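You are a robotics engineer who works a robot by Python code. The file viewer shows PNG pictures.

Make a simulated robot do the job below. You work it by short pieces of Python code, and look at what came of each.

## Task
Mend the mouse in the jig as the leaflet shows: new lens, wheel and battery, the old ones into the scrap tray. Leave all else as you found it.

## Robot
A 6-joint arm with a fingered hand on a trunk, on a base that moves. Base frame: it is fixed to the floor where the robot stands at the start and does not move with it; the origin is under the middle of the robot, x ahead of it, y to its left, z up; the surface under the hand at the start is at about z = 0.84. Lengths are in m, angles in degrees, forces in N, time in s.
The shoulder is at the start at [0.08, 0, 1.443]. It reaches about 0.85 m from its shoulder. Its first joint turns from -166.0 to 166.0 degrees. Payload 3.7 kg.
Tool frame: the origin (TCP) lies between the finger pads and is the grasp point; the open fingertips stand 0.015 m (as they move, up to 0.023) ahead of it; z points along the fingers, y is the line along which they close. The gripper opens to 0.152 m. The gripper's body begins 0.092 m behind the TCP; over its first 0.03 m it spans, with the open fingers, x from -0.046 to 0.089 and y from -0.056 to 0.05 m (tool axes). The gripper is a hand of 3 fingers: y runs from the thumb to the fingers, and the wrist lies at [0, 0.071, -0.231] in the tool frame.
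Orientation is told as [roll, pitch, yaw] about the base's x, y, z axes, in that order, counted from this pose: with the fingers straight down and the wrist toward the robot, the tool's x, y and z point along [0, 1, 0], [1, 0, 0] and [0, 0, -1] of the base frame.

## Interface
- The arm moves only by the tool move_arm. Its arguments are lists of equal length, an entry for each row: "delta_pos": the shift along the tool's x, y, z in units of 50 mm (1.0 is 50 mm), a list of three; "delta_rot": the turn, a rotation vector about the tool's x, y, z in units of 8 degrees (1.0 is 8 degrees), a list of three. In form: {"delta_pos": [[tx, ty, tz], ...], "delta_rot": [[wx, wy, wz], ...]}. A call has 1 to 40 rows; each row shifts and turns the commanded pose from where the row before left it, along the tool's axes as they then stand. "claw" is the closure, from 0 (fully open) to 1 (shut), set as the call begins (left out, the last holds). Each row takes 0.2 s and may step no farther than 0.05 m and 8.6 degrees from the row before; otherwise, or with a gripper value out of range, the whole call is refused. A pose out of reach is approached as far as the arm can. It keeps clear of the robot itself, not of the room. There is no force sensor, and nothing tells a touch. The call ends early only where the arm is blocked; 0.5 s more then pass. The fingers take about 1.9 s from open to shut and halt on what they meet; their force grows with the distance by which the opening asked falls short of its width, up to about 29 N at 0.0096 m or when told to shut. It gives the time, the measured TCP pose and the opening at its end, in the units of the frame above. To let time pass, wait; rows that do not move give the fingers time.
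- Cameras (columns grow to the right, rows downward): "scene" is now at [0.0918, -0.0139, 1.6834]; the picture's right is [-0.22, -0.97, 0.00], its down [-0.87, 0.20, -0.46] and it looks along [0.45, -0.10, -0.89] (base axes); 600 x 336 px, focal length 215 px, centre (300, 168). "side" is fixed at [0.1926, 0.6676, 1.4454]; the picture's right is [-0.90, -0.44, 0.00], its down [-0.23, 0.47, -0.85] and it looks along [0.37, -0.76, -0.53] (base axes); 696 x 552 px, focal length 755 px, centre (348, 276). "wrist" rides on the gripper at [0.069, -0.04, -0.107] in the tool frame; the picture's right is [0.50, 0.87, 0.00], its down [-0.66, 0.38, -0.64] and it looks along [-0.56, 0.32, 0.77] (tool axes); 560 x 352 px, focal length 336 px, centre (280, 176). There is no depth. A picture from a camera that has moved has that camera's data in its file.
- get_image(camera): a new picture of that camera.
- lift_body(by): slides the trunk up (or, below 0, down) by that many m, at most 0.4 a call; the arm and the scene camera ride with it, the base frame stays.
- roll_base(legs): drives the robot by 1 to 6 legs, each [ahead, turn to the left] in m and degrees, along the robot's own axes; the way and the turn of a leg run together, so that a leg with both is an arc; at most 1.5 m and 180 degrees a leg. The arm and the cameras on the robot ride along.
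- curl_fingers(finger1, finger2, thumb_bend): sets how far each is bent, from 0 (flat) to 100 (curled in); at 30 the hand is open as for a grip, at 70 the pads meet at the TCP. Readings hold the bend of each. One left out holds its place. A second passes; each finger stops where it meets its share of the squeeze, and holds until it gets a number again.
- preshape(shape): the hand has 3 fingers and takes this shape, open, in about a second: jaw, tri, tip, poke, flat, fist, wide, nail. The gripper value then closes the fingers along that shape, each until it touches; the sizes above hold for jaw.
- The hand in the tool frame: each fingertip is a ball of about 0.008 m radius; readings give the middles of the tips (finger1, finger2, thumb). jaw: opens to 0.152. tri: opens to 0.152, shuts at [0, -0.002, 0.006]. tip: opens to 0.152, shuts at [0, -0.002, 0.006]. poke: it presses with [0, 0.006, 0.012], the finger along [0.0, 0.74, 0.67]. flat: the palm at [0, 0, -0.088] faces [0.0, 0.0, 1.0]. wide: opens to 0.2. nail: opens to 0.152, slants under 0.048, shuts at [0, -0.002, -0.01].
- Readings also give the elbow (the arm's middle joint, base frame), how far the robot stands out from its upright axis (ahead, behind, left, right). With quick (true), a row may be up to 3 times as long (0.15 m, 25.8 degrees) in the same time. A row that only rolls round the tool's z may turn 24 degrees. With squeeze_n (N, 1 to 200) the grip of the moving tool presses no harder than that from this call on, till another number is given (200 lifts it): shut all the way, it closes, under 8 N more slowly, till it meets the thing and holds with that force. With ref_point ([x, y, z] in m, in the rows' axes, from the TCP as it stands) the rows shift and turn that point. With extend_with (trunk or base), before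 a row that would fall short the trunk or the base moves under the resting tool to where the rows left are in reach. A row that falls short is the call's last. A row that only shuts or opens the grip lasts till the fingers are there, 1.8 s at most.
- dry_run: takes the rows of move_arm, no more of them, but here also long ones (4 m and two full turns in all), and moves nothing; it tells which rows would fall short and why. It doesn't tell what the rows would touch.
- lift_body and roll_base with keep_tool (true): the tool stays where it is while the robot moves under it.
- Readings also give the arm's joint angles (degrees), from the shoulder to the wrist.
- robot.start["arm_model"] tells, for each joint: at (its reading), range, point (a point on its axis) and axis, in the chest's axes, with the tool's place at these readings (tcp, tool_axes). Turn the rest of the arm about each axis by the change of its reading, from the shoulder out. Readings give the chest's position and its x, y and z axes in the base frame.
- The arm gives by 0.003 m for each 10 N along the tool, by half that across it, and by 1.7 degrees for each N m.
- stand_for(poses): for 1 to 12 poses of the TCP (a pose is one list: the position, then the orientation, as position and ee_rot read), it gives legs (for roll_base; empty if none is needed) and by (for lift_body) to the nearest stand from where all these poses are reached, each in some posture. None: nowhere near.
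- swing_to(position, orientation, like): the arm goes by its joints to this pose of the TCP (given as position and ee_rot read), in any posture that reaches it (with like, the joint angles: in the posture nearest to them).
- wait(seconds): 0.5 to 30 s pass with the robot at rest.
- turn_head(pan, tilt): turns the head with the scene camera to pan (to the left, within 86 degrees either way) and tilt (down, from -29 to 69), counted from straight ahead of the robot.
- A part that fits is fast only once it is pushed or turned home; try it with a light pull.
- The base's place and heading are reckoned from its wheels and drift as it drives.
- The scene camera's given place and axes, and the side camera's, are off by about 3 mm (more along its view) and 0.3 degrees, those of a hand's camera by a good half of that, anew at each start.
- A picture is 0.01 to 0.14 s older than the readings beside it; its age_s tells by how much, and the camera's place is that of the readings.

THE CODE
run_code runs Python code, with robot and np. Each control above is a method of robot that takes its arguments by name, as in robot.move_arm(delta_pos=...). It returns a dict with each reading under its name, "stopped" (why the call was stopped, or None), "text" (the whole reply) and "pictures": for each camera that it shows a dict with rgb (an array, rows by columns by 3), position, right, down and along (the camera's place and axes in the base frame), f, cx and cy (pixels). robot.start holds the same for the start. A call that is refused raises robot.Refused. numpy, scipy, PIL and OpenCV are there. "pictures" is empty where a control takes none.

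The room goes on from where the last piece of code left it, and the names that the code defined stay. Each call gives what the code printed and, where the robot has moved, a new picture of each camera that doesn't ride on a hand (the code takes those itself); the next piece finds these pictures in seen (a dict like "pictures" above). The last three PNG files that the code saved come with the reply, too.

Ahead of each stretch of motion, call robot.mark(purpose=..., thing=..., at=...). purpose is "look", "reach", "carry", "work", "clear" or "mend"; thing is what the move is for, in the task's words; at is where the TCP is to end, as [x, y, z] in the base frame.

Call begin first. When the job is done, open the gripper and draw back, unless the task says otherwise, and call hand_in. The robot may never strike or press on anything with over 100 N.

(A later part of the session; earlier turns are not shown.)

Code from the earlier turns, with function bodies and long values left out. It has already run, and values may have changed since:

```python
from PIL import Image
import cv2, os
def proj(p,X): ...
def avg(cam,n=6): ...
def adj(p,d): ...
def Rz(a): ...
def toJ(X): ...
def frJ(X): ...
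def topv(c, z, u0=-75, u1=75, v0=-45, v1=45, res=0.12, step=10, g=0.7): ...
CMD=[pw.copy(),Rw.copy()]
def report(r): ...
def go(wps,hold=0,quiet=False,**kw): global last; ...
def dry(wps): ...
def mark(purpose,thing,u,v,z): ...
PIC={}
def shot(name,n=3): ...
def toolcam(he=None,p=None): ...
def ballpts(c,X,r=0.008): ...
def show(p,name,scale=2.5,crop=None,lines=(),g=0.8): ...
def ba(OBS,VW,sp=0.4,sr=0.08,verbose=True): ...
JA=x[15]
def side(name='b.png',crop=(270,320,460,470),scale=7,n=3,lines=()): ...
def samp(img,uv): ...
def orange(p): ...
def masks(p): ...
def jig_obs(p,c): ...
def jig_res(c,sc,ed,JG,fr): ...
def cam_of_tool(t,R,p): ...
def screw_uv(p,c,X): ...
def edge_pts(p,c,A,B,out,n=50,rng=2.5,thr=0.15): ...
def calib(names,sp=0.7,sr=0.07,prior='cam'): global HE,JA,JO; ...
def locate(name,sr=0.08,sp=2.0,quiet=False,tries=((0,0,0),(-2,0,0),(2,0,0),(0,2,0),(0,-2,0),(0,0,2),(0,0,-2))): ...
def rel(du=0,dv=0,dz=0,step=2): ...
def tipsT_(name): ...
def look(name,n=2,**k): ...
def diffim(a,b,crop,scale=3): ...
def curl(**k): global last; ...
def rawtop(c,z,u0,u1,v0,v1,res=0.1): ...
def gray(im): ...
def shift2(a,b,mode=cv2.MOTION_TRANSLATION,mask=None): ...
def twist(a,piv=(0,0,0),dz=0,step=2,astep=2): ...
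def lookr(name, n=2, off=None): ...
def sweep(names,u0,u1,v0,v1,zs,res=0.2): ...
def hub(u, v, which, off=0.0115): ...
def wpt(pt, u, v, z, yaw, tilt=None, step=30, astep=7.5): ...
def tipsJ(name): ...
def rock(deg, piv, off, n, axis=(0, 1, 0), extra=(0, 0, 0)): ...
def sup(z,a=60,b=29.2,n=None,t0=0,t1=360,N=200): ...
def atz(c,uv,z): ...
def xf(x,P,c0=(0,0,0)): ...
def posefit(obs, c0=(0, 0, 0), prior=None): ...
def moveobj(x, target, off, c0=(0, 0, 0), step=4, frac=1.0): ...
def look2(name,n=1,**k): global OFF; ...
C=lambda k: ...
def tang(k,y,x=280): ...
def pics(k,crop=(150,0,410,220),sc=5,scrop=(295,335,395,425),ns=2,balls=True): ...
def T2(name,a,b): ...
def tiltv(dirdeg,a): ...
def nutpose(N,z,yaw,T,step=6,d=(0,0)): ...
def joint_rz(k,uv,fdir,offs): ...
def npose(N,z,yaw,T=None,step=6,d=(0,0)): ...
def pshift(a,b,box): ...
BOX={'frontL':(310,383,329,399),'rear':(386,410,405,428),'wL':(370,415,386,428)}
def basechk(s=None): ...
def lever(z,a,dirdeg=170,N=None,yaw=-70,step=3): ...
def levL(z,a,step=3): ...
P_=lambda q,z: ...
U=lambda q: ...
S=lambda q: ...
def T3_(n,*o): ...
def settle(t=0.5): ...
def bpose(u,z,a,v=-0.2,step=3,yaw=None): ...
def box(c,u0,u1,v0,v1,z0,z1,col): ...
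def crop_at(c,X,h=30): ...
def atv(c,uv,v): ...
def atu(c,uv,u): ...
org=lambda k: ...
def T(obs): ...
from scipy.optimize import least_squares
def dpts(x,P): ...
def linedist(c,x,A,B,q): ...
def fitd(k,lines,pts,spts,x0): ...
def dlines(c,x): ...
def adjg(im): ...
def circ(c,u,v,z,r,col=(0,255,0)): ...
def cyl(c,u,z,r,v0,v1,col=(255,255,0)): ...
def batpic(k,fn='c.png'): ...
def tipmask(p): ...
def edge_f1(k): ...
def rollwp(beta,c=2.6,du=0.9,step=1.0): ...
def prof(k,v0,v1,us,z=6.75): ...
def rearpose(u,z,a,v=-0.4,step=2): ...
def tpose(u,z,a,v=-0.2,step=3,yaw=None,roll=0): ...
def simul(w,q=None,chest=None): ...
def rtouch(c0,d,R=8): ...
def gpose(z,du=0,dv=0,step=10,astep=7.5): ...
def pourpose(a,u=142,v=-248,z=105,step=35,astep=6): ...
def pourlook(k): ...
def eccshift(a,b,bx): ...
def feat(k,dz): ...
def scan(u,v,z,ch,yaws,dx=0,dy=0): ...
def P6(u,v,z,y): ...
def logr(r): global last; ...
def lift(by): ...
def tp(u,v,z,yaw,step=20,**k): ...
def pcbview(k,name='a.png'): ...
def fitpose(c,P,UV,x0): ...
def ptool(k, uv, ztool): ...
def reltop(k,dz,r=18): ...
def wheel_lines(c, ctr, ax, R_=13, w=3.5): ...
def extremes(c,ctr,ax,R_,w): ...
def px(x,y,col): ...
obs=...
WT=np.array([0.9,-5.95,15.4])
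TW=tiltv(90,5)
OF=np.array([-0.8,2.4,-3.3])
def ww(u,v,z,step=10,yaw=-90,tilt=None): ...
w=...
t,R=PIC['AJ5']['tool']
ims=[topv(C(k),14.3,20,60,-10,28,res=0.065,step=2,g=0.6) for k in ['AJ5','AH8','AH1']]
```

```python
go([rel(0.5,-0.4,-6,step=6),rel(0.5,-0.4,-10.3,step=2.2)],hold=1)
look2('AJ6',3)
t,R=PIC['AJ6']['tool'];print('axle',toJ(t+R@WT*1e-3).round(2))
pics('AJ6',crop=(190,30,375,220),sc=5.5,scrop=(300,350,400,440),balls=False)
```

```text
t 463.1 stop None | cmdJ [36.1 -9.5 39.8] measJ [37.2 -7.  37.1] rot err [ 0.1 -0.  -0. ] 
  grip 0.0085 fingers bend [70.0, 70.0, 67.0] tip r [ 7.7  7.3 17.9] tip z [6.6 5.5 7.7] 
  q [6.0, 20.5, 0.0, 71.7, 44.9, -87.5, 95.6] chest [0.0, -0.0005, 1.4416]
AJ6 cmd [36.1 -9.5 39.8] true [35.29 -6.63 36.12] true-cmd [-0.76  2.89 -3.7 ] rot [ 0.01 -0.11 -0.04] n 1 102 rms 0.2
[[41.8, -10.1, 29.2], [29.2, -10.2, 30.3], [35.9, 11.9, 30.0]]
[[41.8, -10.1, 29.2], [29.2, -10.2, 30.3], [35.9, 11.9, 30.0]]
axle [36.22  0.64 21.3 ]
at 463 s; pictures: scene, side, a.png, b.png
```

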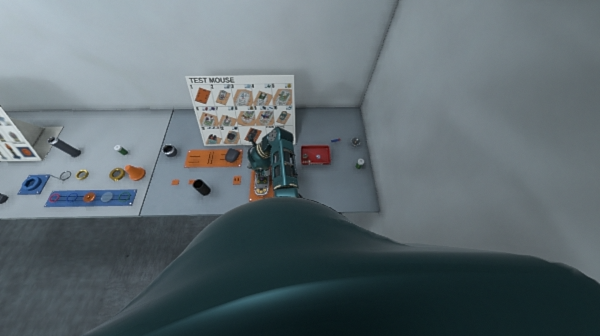

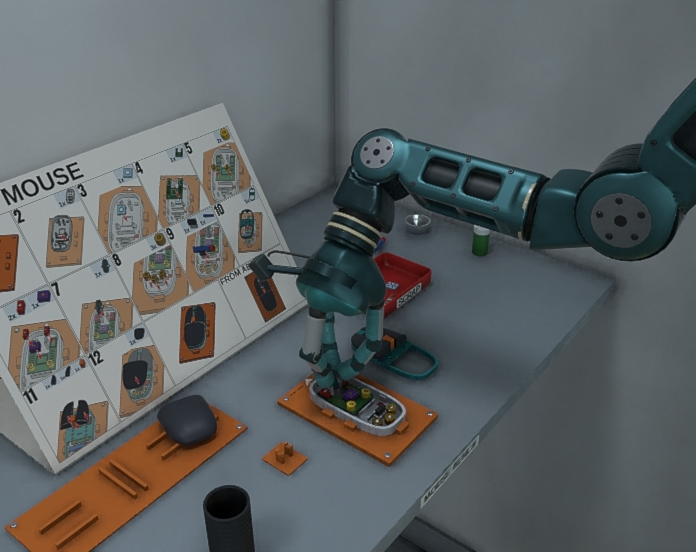

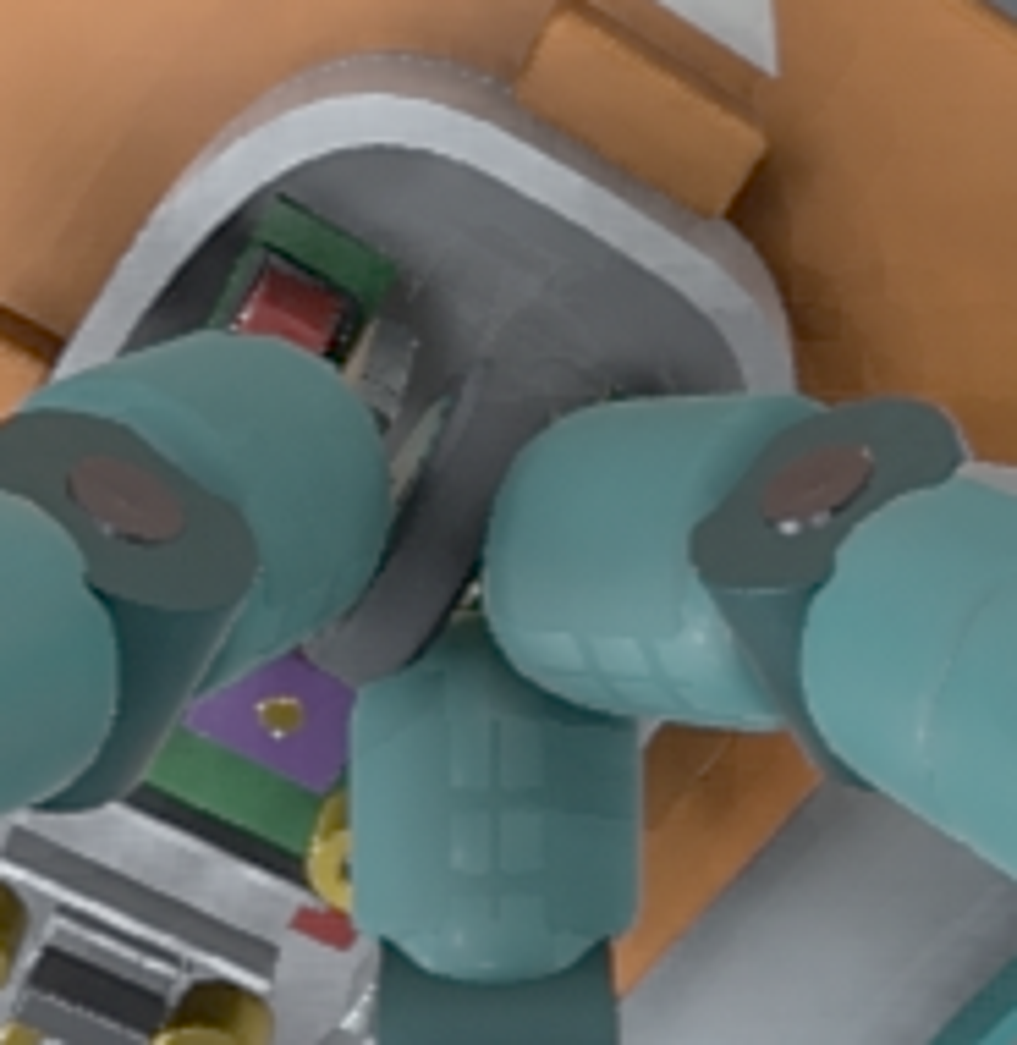

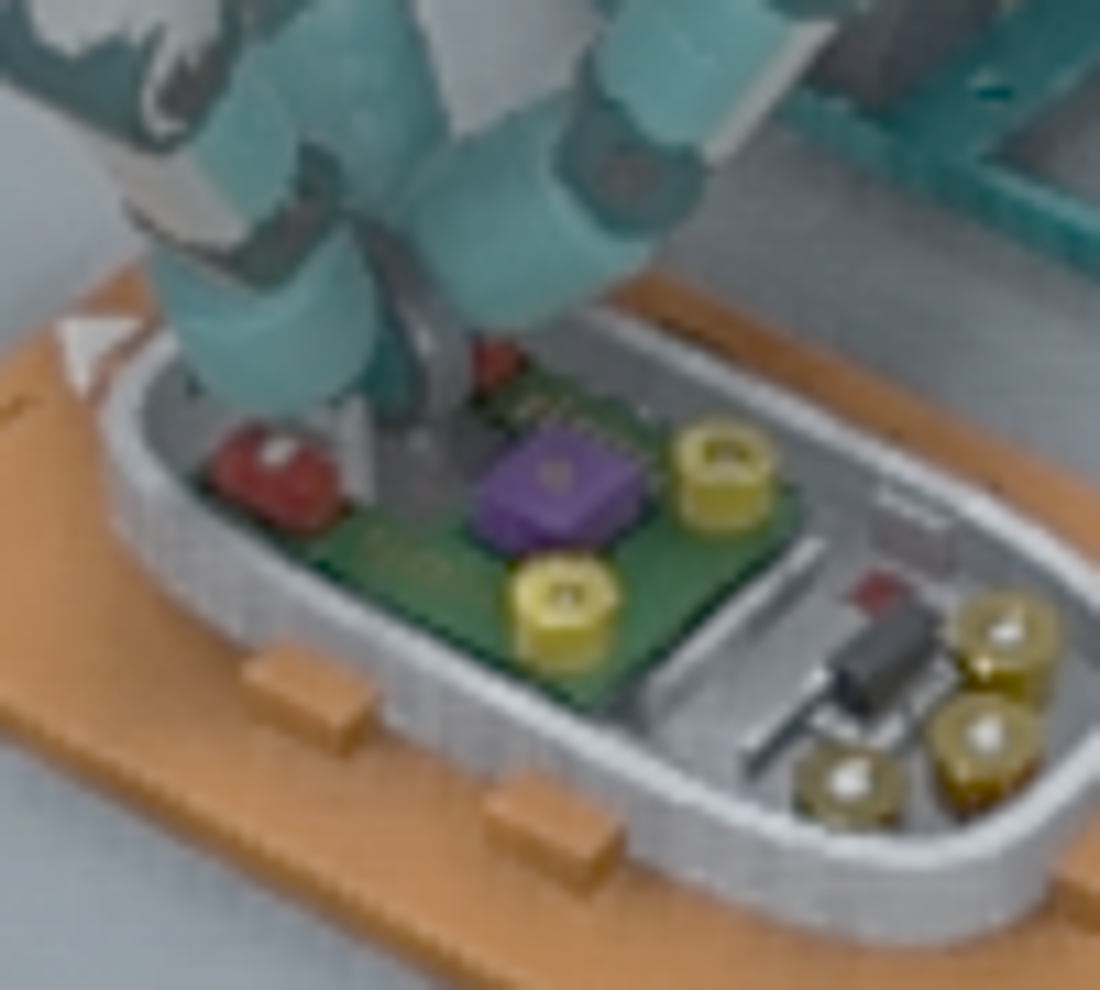

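```python
go([rel(-0.6,0,-1.6,step=2),rel(-0.6,0,-6.6,step=1.7)],hold=1)
look2('AJ7',3)
t,R=PIC['AJ7']['tool'];print('axle',toJ(t+R@WT*1e-3).round(2))
pics('AJ7',crop=(190,30,375,220),sc=5.5,scrop=(300,350,400,440),balls=False)
print(pshift(PIC['AJ6'],PIC['AJ7'],(245,130,275,158)))
```

```text
t 464.2 stop None | cmdJ [35.5 -9.5 33.2] measJ [36.4 -7.7 30.7] rot err [ 0.1 -0.  -0. ] 
  grip 0.0084 fingers bend [70.0, 70.0, 67.0] tip r [ 7.7  7.3 17.9] tip z [6.6 5.5 7.7] 
  q [6.0, 20.5, 0.0, 70.3, 44.9, -86.5, 94.6] chest [0.0, -0.0006, 1.4416]
AJ7 cmd [35.5 -9.5 33.2] true [34.35 -6.78 29.66] true-cmd [-1.1   2.74 -3.56] rot [ 0.02 -0.15 -0.03] n 1 102 rms 0.29
[[40.9, -10.3, 22.7], [28.3, -10.4, 23.8], [35.0, 11.7, 23.6]]
[[40.9, -10.3, 22.7], [28.3, -10.4, 23.8], [35.0, 11.7, 23.6]]
axle [35.3   0.49 14.85]
(0.33, 0.0, 0.89)
at 464 s; pictures: scene, side, a.png, b.png
```

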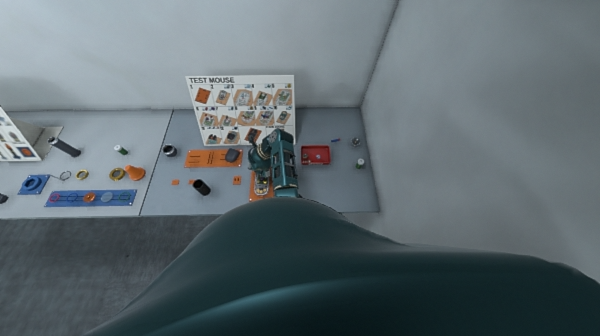

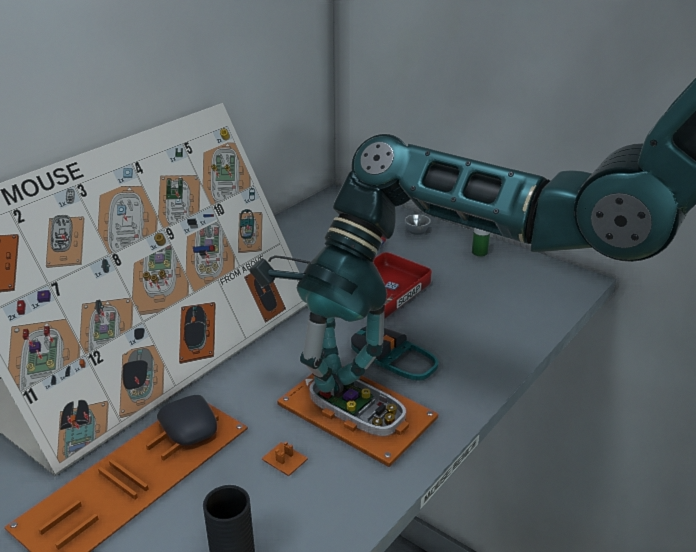

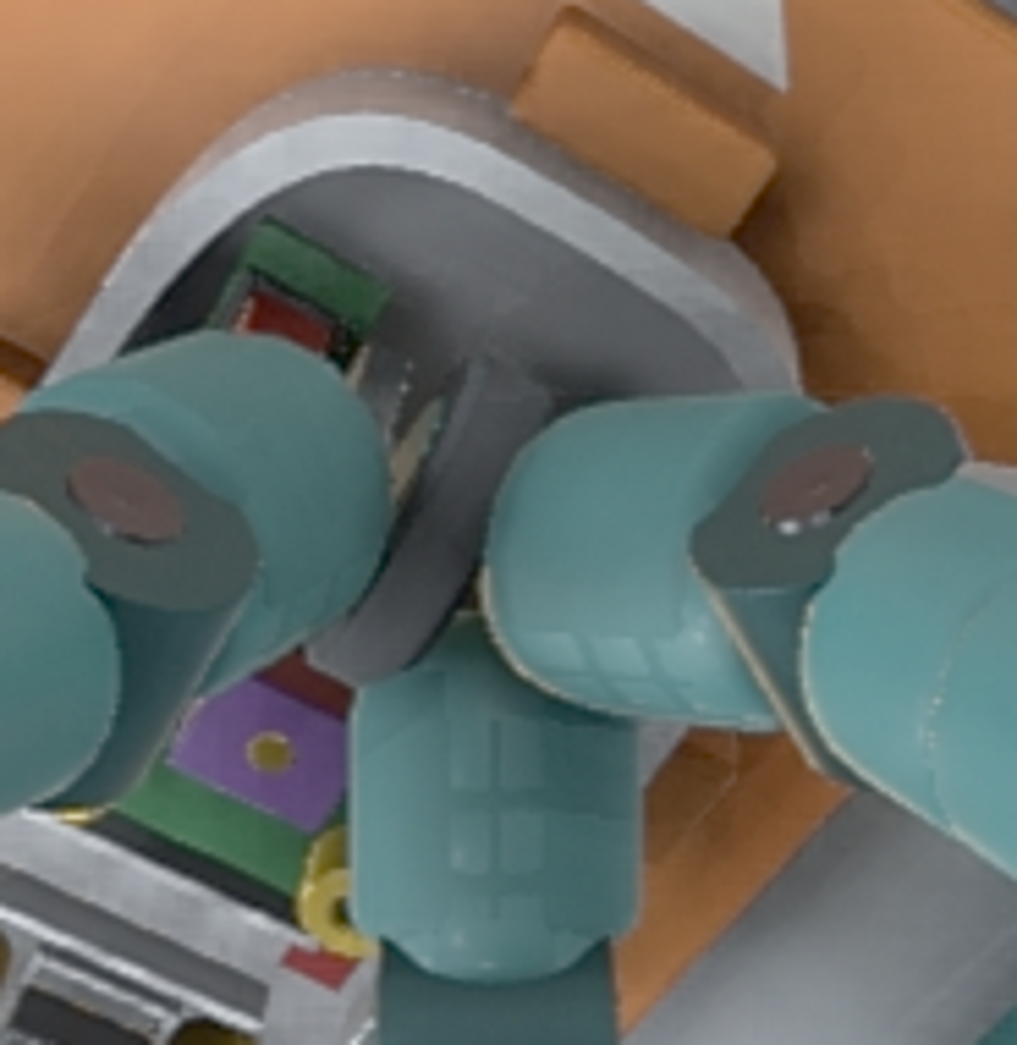

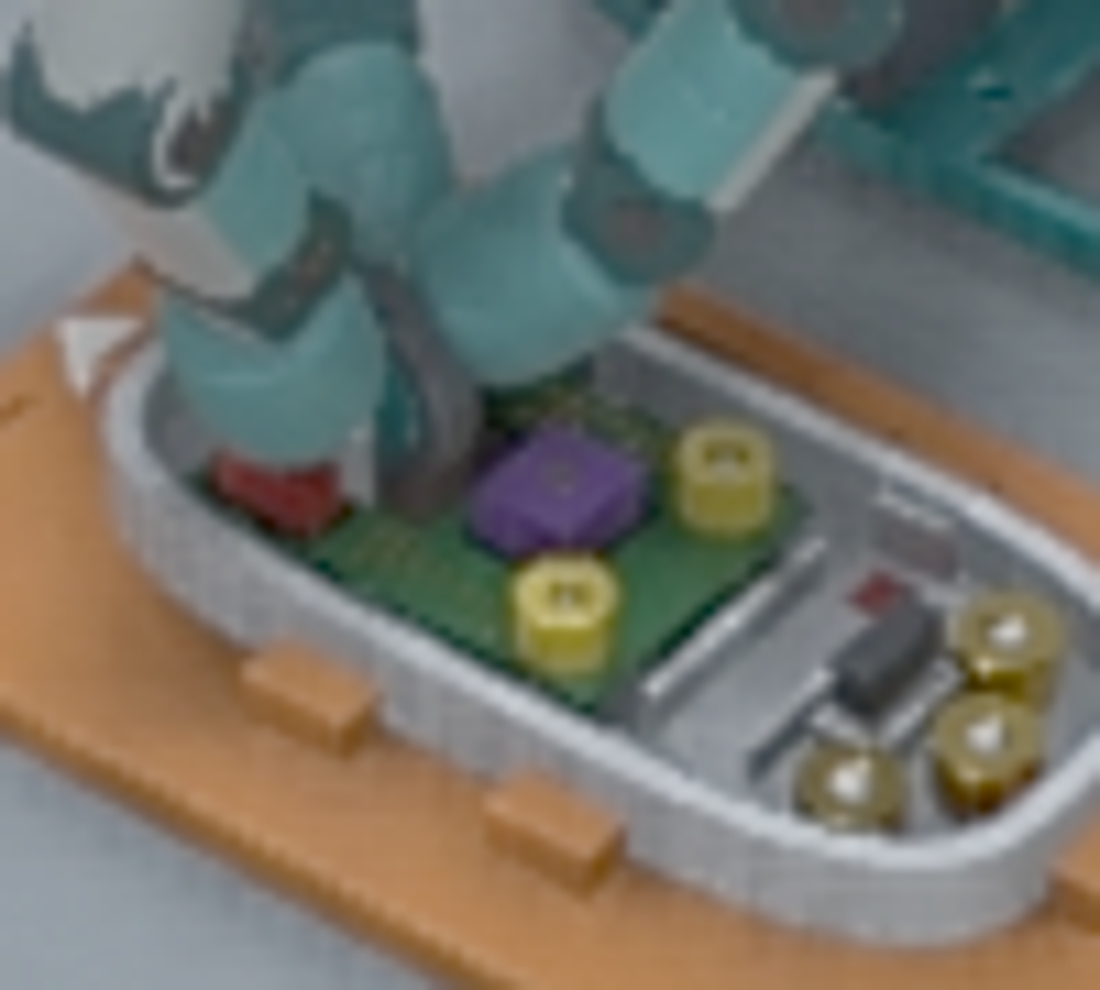

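```python
mark('work','new wheel',34.4,-6.8,28)
s0=avg('side',3)
go([rel(0,0,-3.2,step=1.6)],hold=1)
look2('AJ8',3)
t,R=PIC['AJ8']['tool'];print('axle',toJ(t+R@WT*1e-3).round(2))
pics('AJ8',crop=(190,30,375,220),sc=5.5,scrop=(300,350,400,440),balls=False)
print(pshift(PIC['AJ6'],PIC['AJ8'],(245,130,275,158)))
print({k:pshift(s0,PIC['sAJ8'],b) for k,b in BOX.items()},BOX)
```

```text
t 465.1 stop None | cmdJ [35.5 -9.5 30. ] measJ [35.5 -7.7 29.4] rot err [ 0.2 -0.  -0.2] 
  grip 0.0084 fingers bend [70.0, 71.0, 67.0] tip r [ 8.9  7.3 17.9] tip z [5.5 5.5 7.7] 
  q [6.0, 20.6, 0.0, 69.9, 45.0, -86.2, 94.3] chest [-0.001, -0.0006, 1.4418]
AJ8 cmd [35.5 -9.5 30. ] true [34.36 -6.66 29.01] true-cmd [-1.09  2.86 -1.01] rot [ 0.02 -0.25 -0.04] n 1 101 rms 0.3
[[42.3, -10.3, 23.2], [28.3, -10.3, 23.1], [35.0, 11.8, 22.9]]
[[42.3, -10.3, 23.2], [28.3, -10.3, 23.1], [35.0, 11.8, 22.9]]
axle [35.33  0.61 14.19]
(0.33, 0.17, 0.87)
{'frontL': (0.0, 0.17, 0.99), 'rear': (0.0, -0.17, 0.99), 'wL': (0.0, 0.0, 0.97)} {'frontL': (310, 383, 329, 399), 'rear': (386, 410, 405, 428), 'wL': (370, 415, 386, 428)}
at 465 s; pictures: scene, side, a.png, b.png
```

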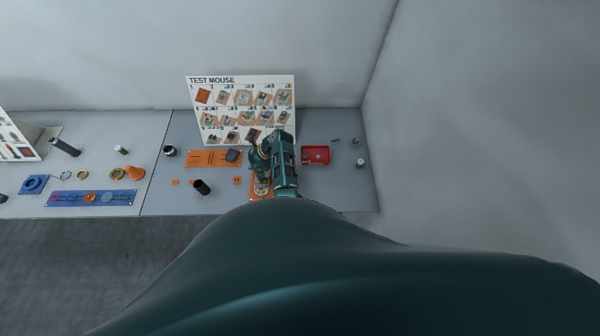

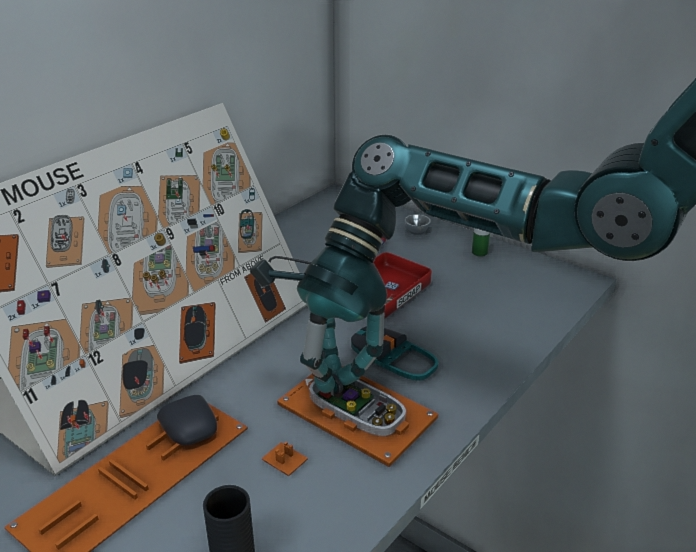

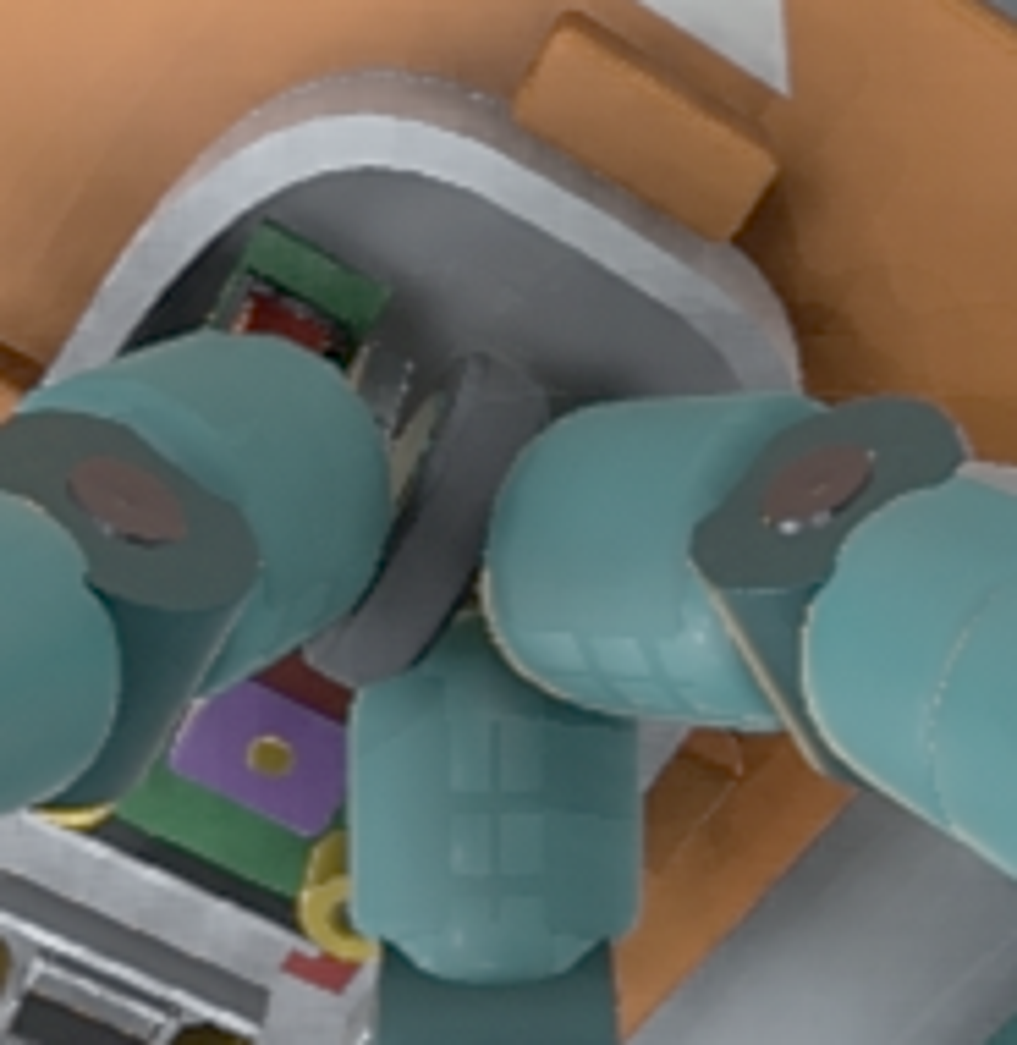

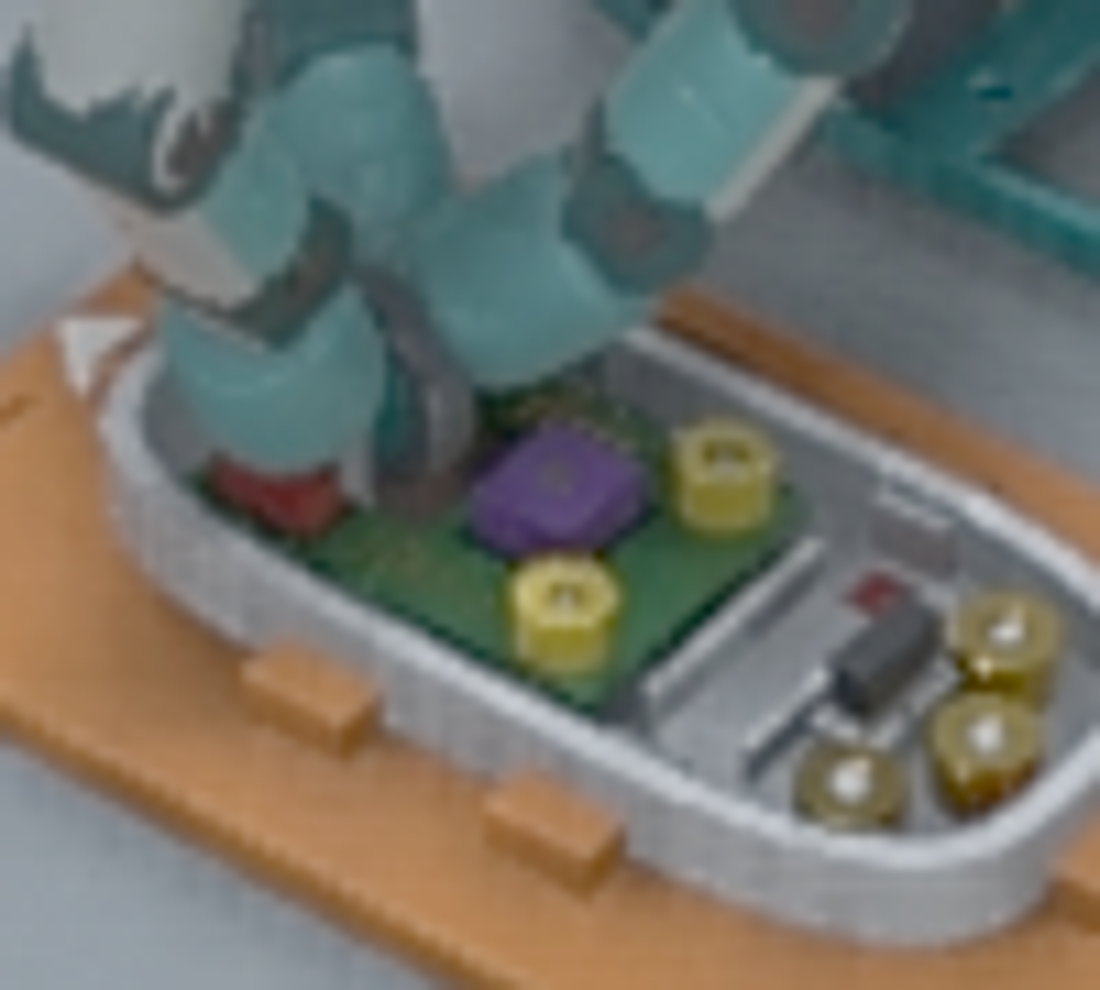

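```python
go([rel(0,0,5.4,step=2.7)],hold=1)
look2('AJ9',3)
t,R=PIC['AJ9']['tool'];print('axle',toJ(t+R@WT*1e-3).round(2))
pics('AJ9',crop=(190,30,375,220),sc=5.5,scrop=(300,350,400,440),balls=False)
print('wheel in hand',pshift(PIC['AJ8'],PIC['AJ9'],(245,130,275,158)),'nose in wrist view',pshift(PIC['AJ8'],PIC['AJ9'],(230,45,290,80)),'block',pshift(PIC['AJ8'],PIC['AJ9'],(295,30,345,62)))
print({k:pshift(s0,PIC['sAJ9'],b) for k,b in BOX.items()})
```

```text
t 465.8 stop None | cmdJ [35.5 -9.5 35.4] measJ [36.3 -6.8 32.4] rot err [-0.   0.   0.1] 
  grip 0.0084 fingers bend [70.0, 70.0, 67.0] tip r [ 8.9  7.8 17.9] tip z [5.5 4.7 7.7] 
  q [6.0, 20.5, 0.0, 70.8, 44.9, -86.8, 94.9] chest [0.0008, -0.0002, 1.4417]
AJ9 cmd [35.5 -9.5 35.4] true [34.78 -6.38 31.1 ] true-cmd [-0.67  3.14 -4.32] rot [ 0.01 -0.15 -0.02] n 1 102 rms 0.26
[[42.7, -10.0, 25.3], [28.0, -9.9, 26.1], [35.4, 12.1, 25.0]]
[[42.7, -10.0, 25.3], [28.0, -9.9, 26.1], [35.4, 12.1, 25.0]]
axle [35.72  0.89 16.28]
wheel in hand (0.0, 0.0, 0.98) nose in wrist view (1.0, -0.17, 0.99) block (-0.17, -0.33, 1.0)
{'frontL': (-0.17, -0.17, 0.98), 'rear': (0.0, -0.17, 0.99), 'wL': (0.0, 0.0, 0.98)}
at 466 s; pictures: scene, side, a.png, b.png
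```

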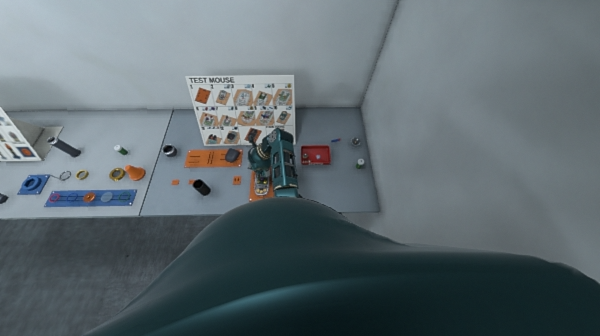

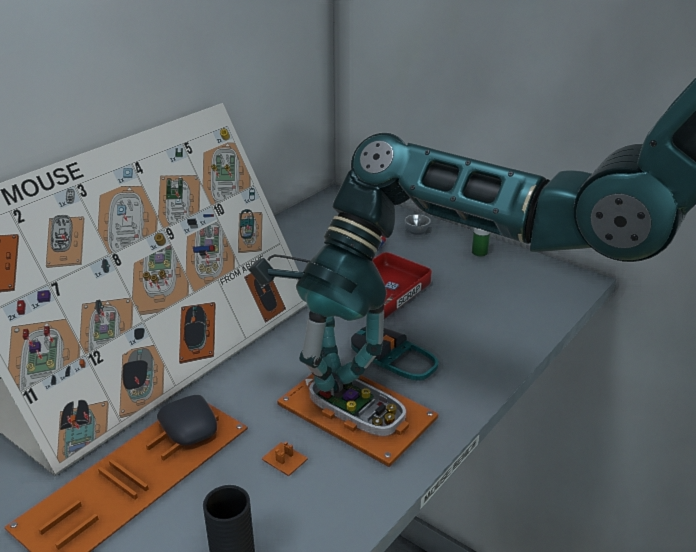

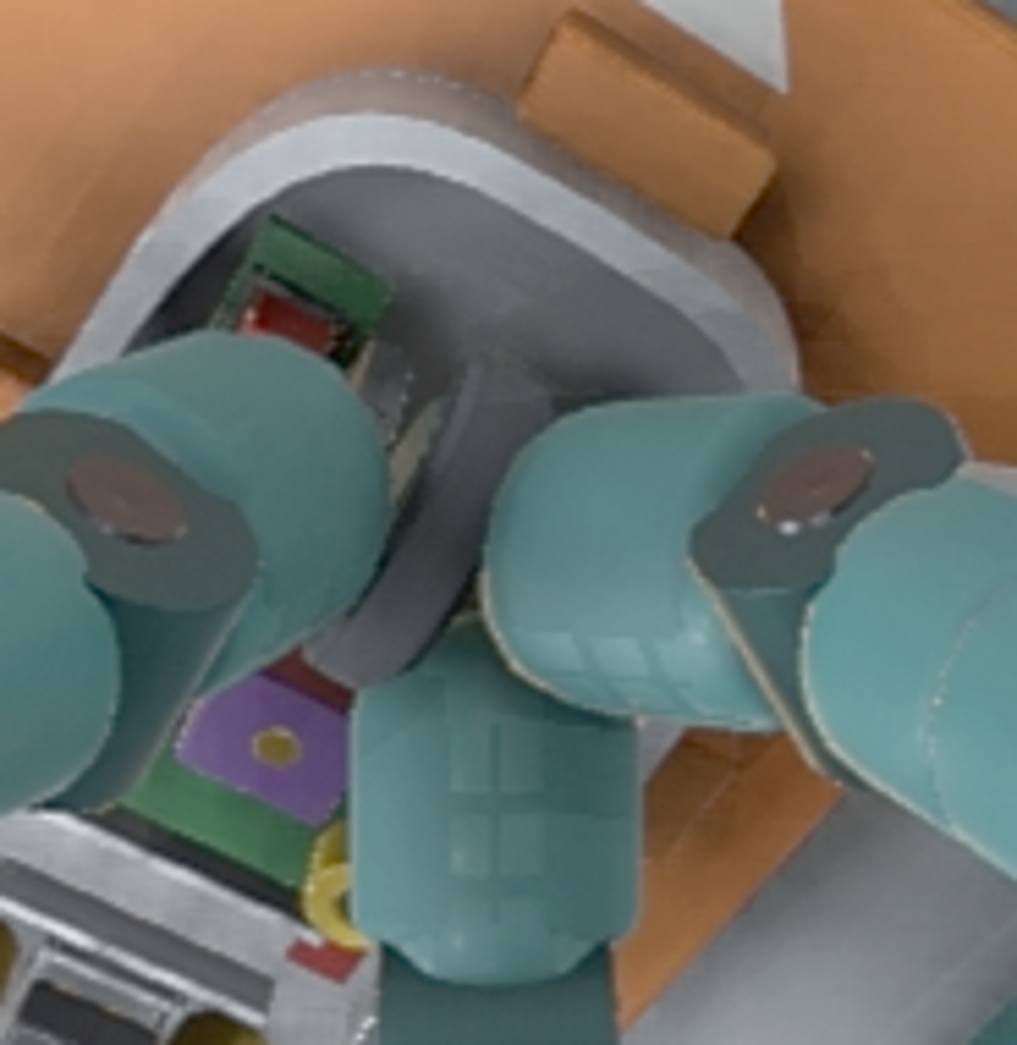

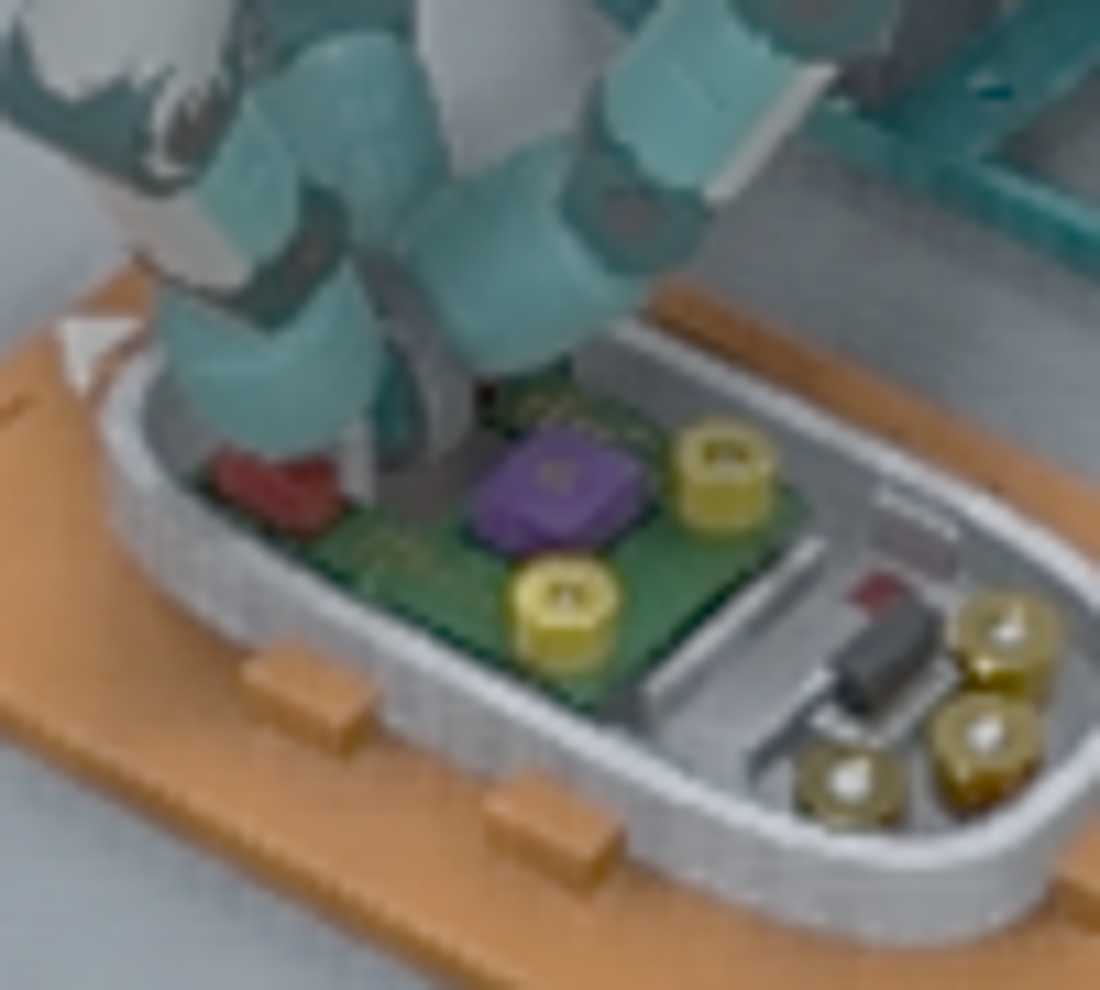

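```python
ks=['N0','N1','N2','N3','N4','N5','N6','N7','N8','N9','O0','O1','O2','O3']
for k in ks:
    r=PIC[k]['read'];f=np.array(r['fingertips'])*1e3
    print(k,r['clock'],r['shape'],'cmd',toJ(PIC[k]['cmd'][0]).round(1),'true',toJ(PIC[k]['tool'][0]).round(1),'r',np.hypot(f[:,0],f[:,1]).round(1),'s'+k in PIC)
ims=[]
for k in ks[:12]:
    im=show(PIC[k],None,2.2,(180,10,380,220),(),0.55);cv2.putText(im,k,(5,20),0,0.7,(255,255,0),2);ims.append(im)
Image.fromarray(np.vstack([np.hstack(ims[i:i+4]) for i in (0,4,8)])).save('a.png')
```

```text
N0 150.5 fingers cmd [28.9 -1.7 38. ] true [28.  -0.6 37.4] r [15.  17.9 16.2] True
N1 152.0 fingers cmd [28.9 -0.8 27.5] true [28.   0.9 29.2] r [15.  16.9 16.2] True
N2 154.0 fingers cmd [28.4 -1.1 26.6] true [28.9 -0.2 29.8] r [12.  19.6 10.5] False
N3 155.5 fingers cmd [27.2 -1.1 29.2] true [26.   1.9 33.5] r [12.  16.2  7.7] True
N4 157.0 fingers cmd [27.2 -1.1 29.2] true [25.3  0.8 30.7] r [13.9 19.6 15.4] False
N5 158.9 fingers cmd [29.6 -1.  25.8] true [30.2 -0.1 29.3] r [13.  16.2 15.4] True
N6 160.2 fingers cmd [29.6 -1.  25.8] true [29.9 -0.2 28.7] r [12.2 15.  11.5] False
N7 161.5 fingers cmd [29.6 -0.7 30.3] true [29.4 -0.8 30. ] r [12.4 16.9 13.3] False
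N8 162.4 fingers cmd [29.6 -0.7 33.3] true [29.3  1.1 32.7] r [13.  18.4 10.8] True
N9 164.4 fingers cmd [29.6 -1.2 45.3] true [28.7 -0.3 44.3] r [ 7.4 17.1 14.2] True
O0 166.4 nail cmd [35.6 -3.6 43. ] true [34.8 -1.8 41.6] r [16.  17.3 21.3] True
O1 171.8 tip cmd [35.6 -4.1 41. ] true [34.4 -3.  40.6] r [19.  17.8 19. ] True
O2 174.2 tip cmd [36.  -3.9 30.2] true [34.4 -2.9 29.6] r [ 9.8 11.6 13. ] True
O3 175.7 tip cmd [36.  -3.9 54.2] true [34.7 -2.7 53.3] r [ 9.8 11.6 13. ] True
at 466 s; pictures: a.png
```

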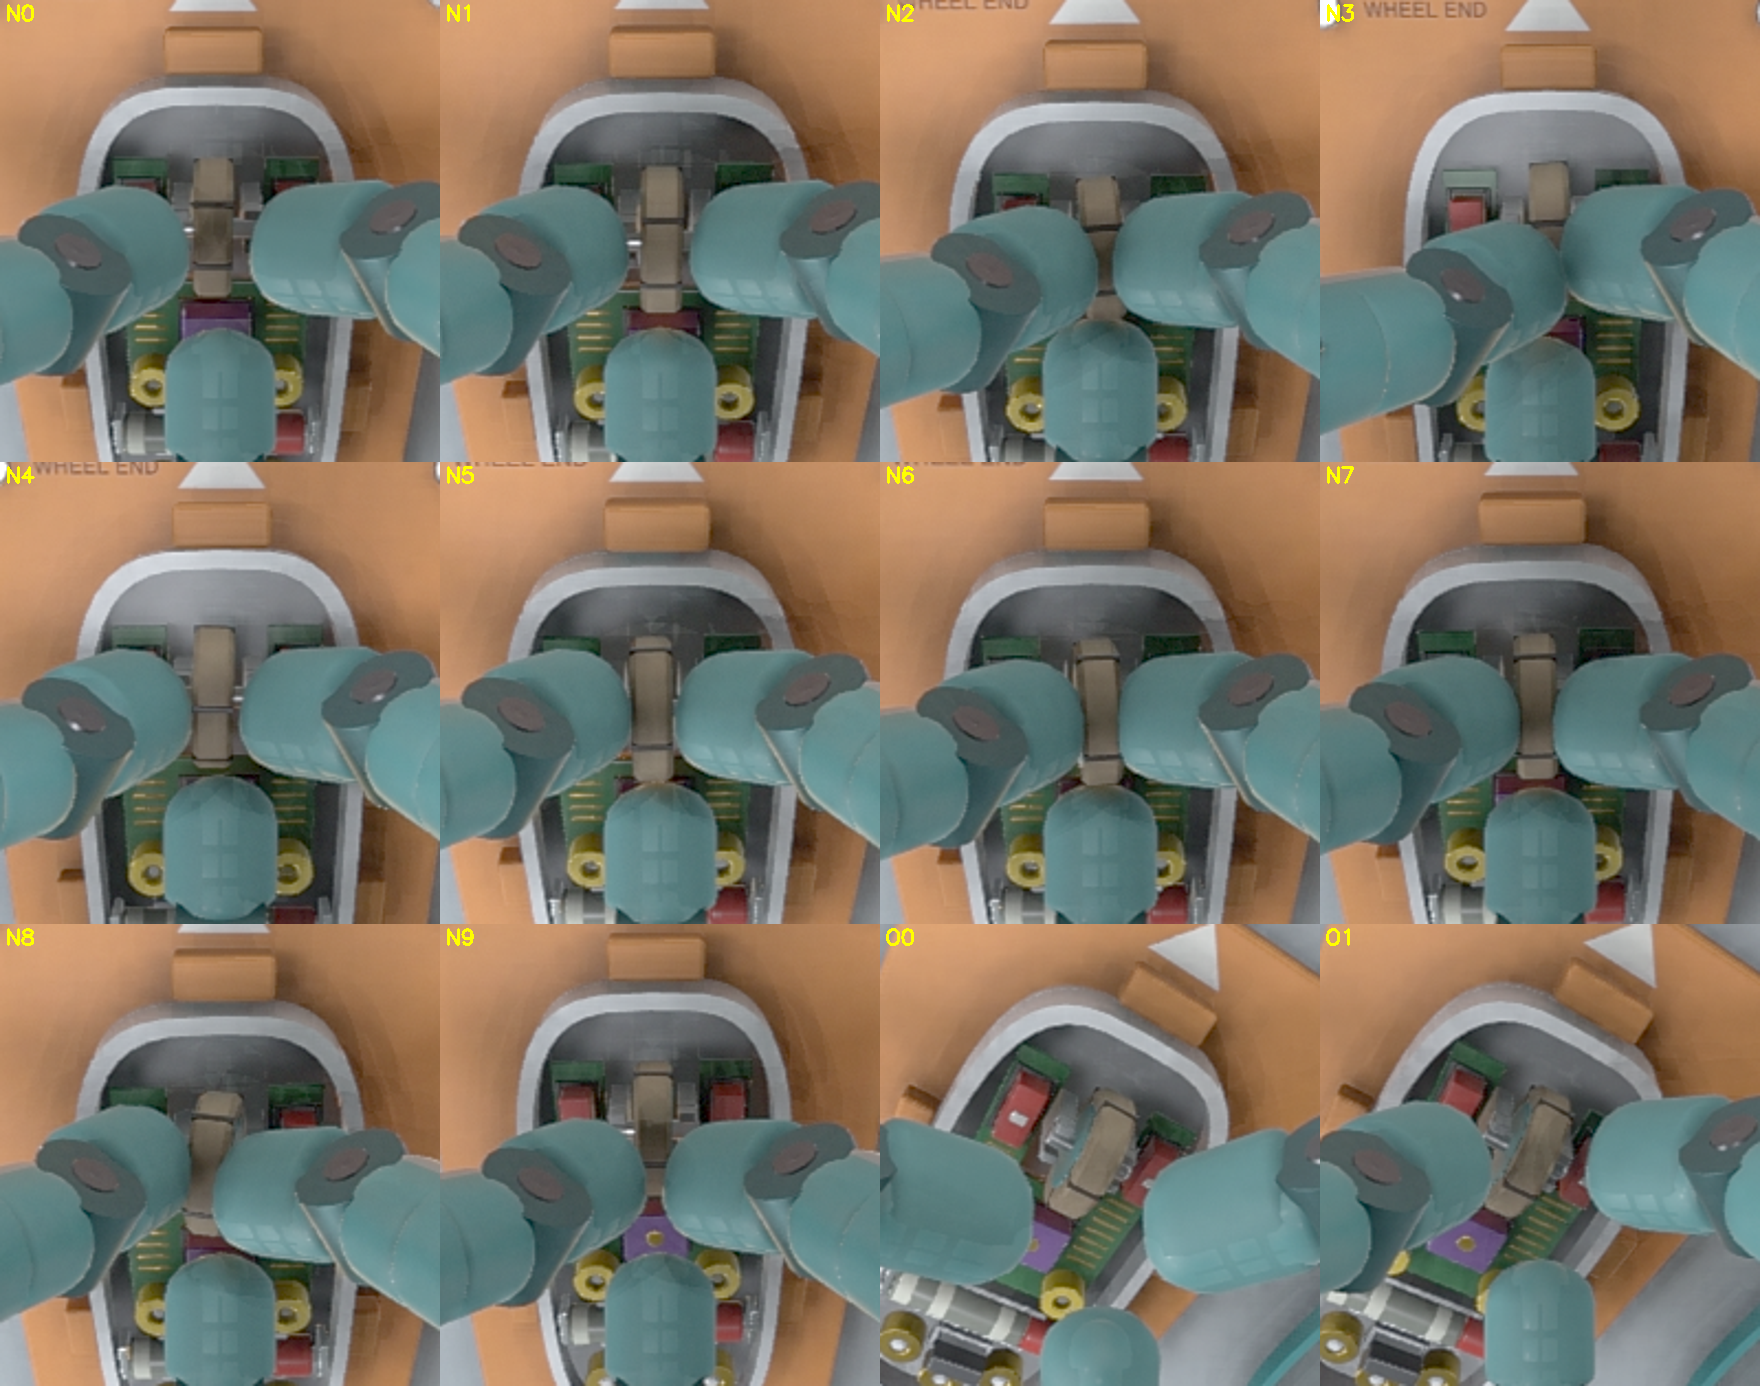

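```python
print([k for k in PIC if not k.startswith('s')][:40])
sc=avg('scene',6);PIC['scAJ9']=sc
show(sc,'a.png',9,(290,115,390,190),(),0.6)
cands=[k for k in PIC if k.startswith('s') and PIC[k]['rgb'].shape[0]==552]
print(len(cands))
s=PIC['sAJ4'];print(proj(s,frJ([209,-329,-4])))
ims=[show(PIC[k],None,7,(345,215,425,285),(),0.6) for k in ['sAJ4','sAJ1','sP1']]
Image.fromarray(np.hstack(ims)).save('b.png')
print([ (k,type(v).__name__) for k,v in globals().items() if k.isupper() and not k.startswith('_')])
```

```text
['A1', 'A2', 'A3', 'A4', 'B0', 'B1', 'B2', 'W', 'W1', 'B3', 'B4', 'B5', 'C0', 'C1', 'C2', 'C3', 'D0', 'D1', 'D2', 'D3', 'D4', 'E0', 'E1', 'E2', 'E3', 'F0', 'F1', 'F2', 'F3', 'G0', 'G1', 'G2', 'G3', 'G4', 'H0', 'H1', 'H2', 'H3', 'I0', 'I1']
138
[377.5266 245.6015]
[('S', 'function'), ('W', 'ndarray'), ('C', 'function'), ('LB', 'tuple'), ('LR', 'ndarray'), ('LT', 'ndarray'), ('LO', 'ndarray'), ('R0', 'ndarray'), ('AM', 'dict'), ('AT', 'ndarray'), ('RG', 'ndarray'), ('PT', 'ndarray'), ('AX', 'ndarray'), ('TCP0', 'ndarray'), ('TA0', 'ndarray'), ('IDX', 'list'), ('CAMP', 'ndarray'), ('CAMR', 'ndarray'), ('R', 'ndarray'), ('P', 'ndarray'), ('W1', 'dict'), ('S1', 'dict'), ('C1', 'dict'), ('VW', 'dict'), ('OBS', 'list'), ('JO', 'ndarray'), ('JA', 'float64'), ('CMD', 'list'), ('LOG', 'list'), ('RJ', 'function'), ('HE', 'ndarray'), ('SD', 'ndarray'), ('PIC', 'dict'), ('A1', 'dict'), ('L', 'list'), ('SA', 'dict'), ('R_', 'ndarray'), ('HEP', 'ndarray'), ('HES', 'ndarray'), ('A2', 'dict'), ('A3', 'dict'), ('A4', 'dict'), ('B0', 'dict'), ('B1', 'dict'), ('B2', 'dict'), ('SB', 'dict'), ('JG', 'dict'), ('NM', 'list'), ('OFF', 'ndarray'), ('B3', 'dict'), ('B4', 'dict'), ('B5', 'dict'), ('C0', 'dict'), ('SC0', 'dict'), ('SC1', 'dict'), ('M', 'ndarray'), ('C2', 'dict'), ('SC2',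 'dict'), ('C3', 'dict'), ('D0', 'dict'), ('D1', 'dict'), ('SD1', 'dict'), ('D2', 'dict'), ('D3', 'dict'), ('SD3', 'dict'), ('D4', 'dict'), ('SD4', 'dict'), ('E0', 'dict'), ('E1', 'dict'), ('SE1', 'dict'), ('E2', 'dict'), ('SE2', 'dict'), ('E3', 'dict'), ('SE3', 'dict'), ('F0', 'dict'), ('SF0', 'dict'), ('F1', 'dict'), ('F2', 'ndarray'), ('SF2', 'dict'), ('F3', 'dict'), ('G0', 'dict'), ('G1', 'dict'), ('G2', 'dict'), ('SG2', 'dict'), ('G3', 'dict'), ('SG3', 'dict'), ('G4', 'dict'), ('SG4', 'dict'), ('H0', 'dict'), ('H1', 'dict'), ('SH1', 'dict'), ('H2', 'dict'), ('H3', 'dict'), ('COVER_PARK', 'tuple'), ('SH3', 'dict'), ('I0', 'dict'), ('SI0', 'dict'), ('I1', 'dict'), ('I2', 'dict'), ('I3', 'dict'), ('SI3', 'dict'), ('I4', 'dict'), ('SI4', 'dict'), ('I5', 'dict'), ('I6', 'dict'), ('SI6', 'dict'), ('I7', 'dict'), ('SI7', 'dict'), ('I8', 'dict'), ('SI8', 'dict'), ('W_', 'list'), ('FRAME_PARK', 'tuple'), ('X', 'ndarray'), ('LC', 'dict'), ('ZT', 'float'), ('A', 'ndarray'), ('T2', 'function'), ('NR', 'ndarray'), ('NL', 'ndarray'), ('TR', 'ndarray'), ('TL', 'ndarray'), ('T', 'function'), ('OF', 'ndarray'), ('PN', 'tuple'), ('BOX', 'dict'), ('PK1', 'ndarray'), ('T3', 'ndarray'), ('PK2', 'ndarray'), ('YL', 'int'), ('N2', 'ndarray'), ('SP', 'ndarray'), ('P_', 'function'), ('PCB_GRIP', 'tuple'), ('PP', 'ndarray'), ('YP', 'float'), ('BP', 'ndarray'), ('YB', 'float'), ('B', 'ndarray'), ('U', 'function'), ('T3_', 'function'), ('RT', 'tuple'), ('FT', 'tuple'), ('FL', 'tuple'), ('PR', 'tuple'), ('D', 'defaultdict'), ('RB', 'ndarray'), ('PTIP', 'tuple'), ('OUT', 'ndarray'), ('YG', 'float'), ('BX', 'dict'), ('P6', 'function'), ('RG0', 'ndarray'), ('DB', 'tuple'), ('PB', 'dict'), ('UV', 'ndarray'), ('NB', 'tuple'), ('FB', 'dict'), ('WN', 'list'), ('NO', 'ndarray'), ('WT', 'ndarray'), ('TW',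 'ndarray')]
at 466 s; pictures: a.png, b.png
```

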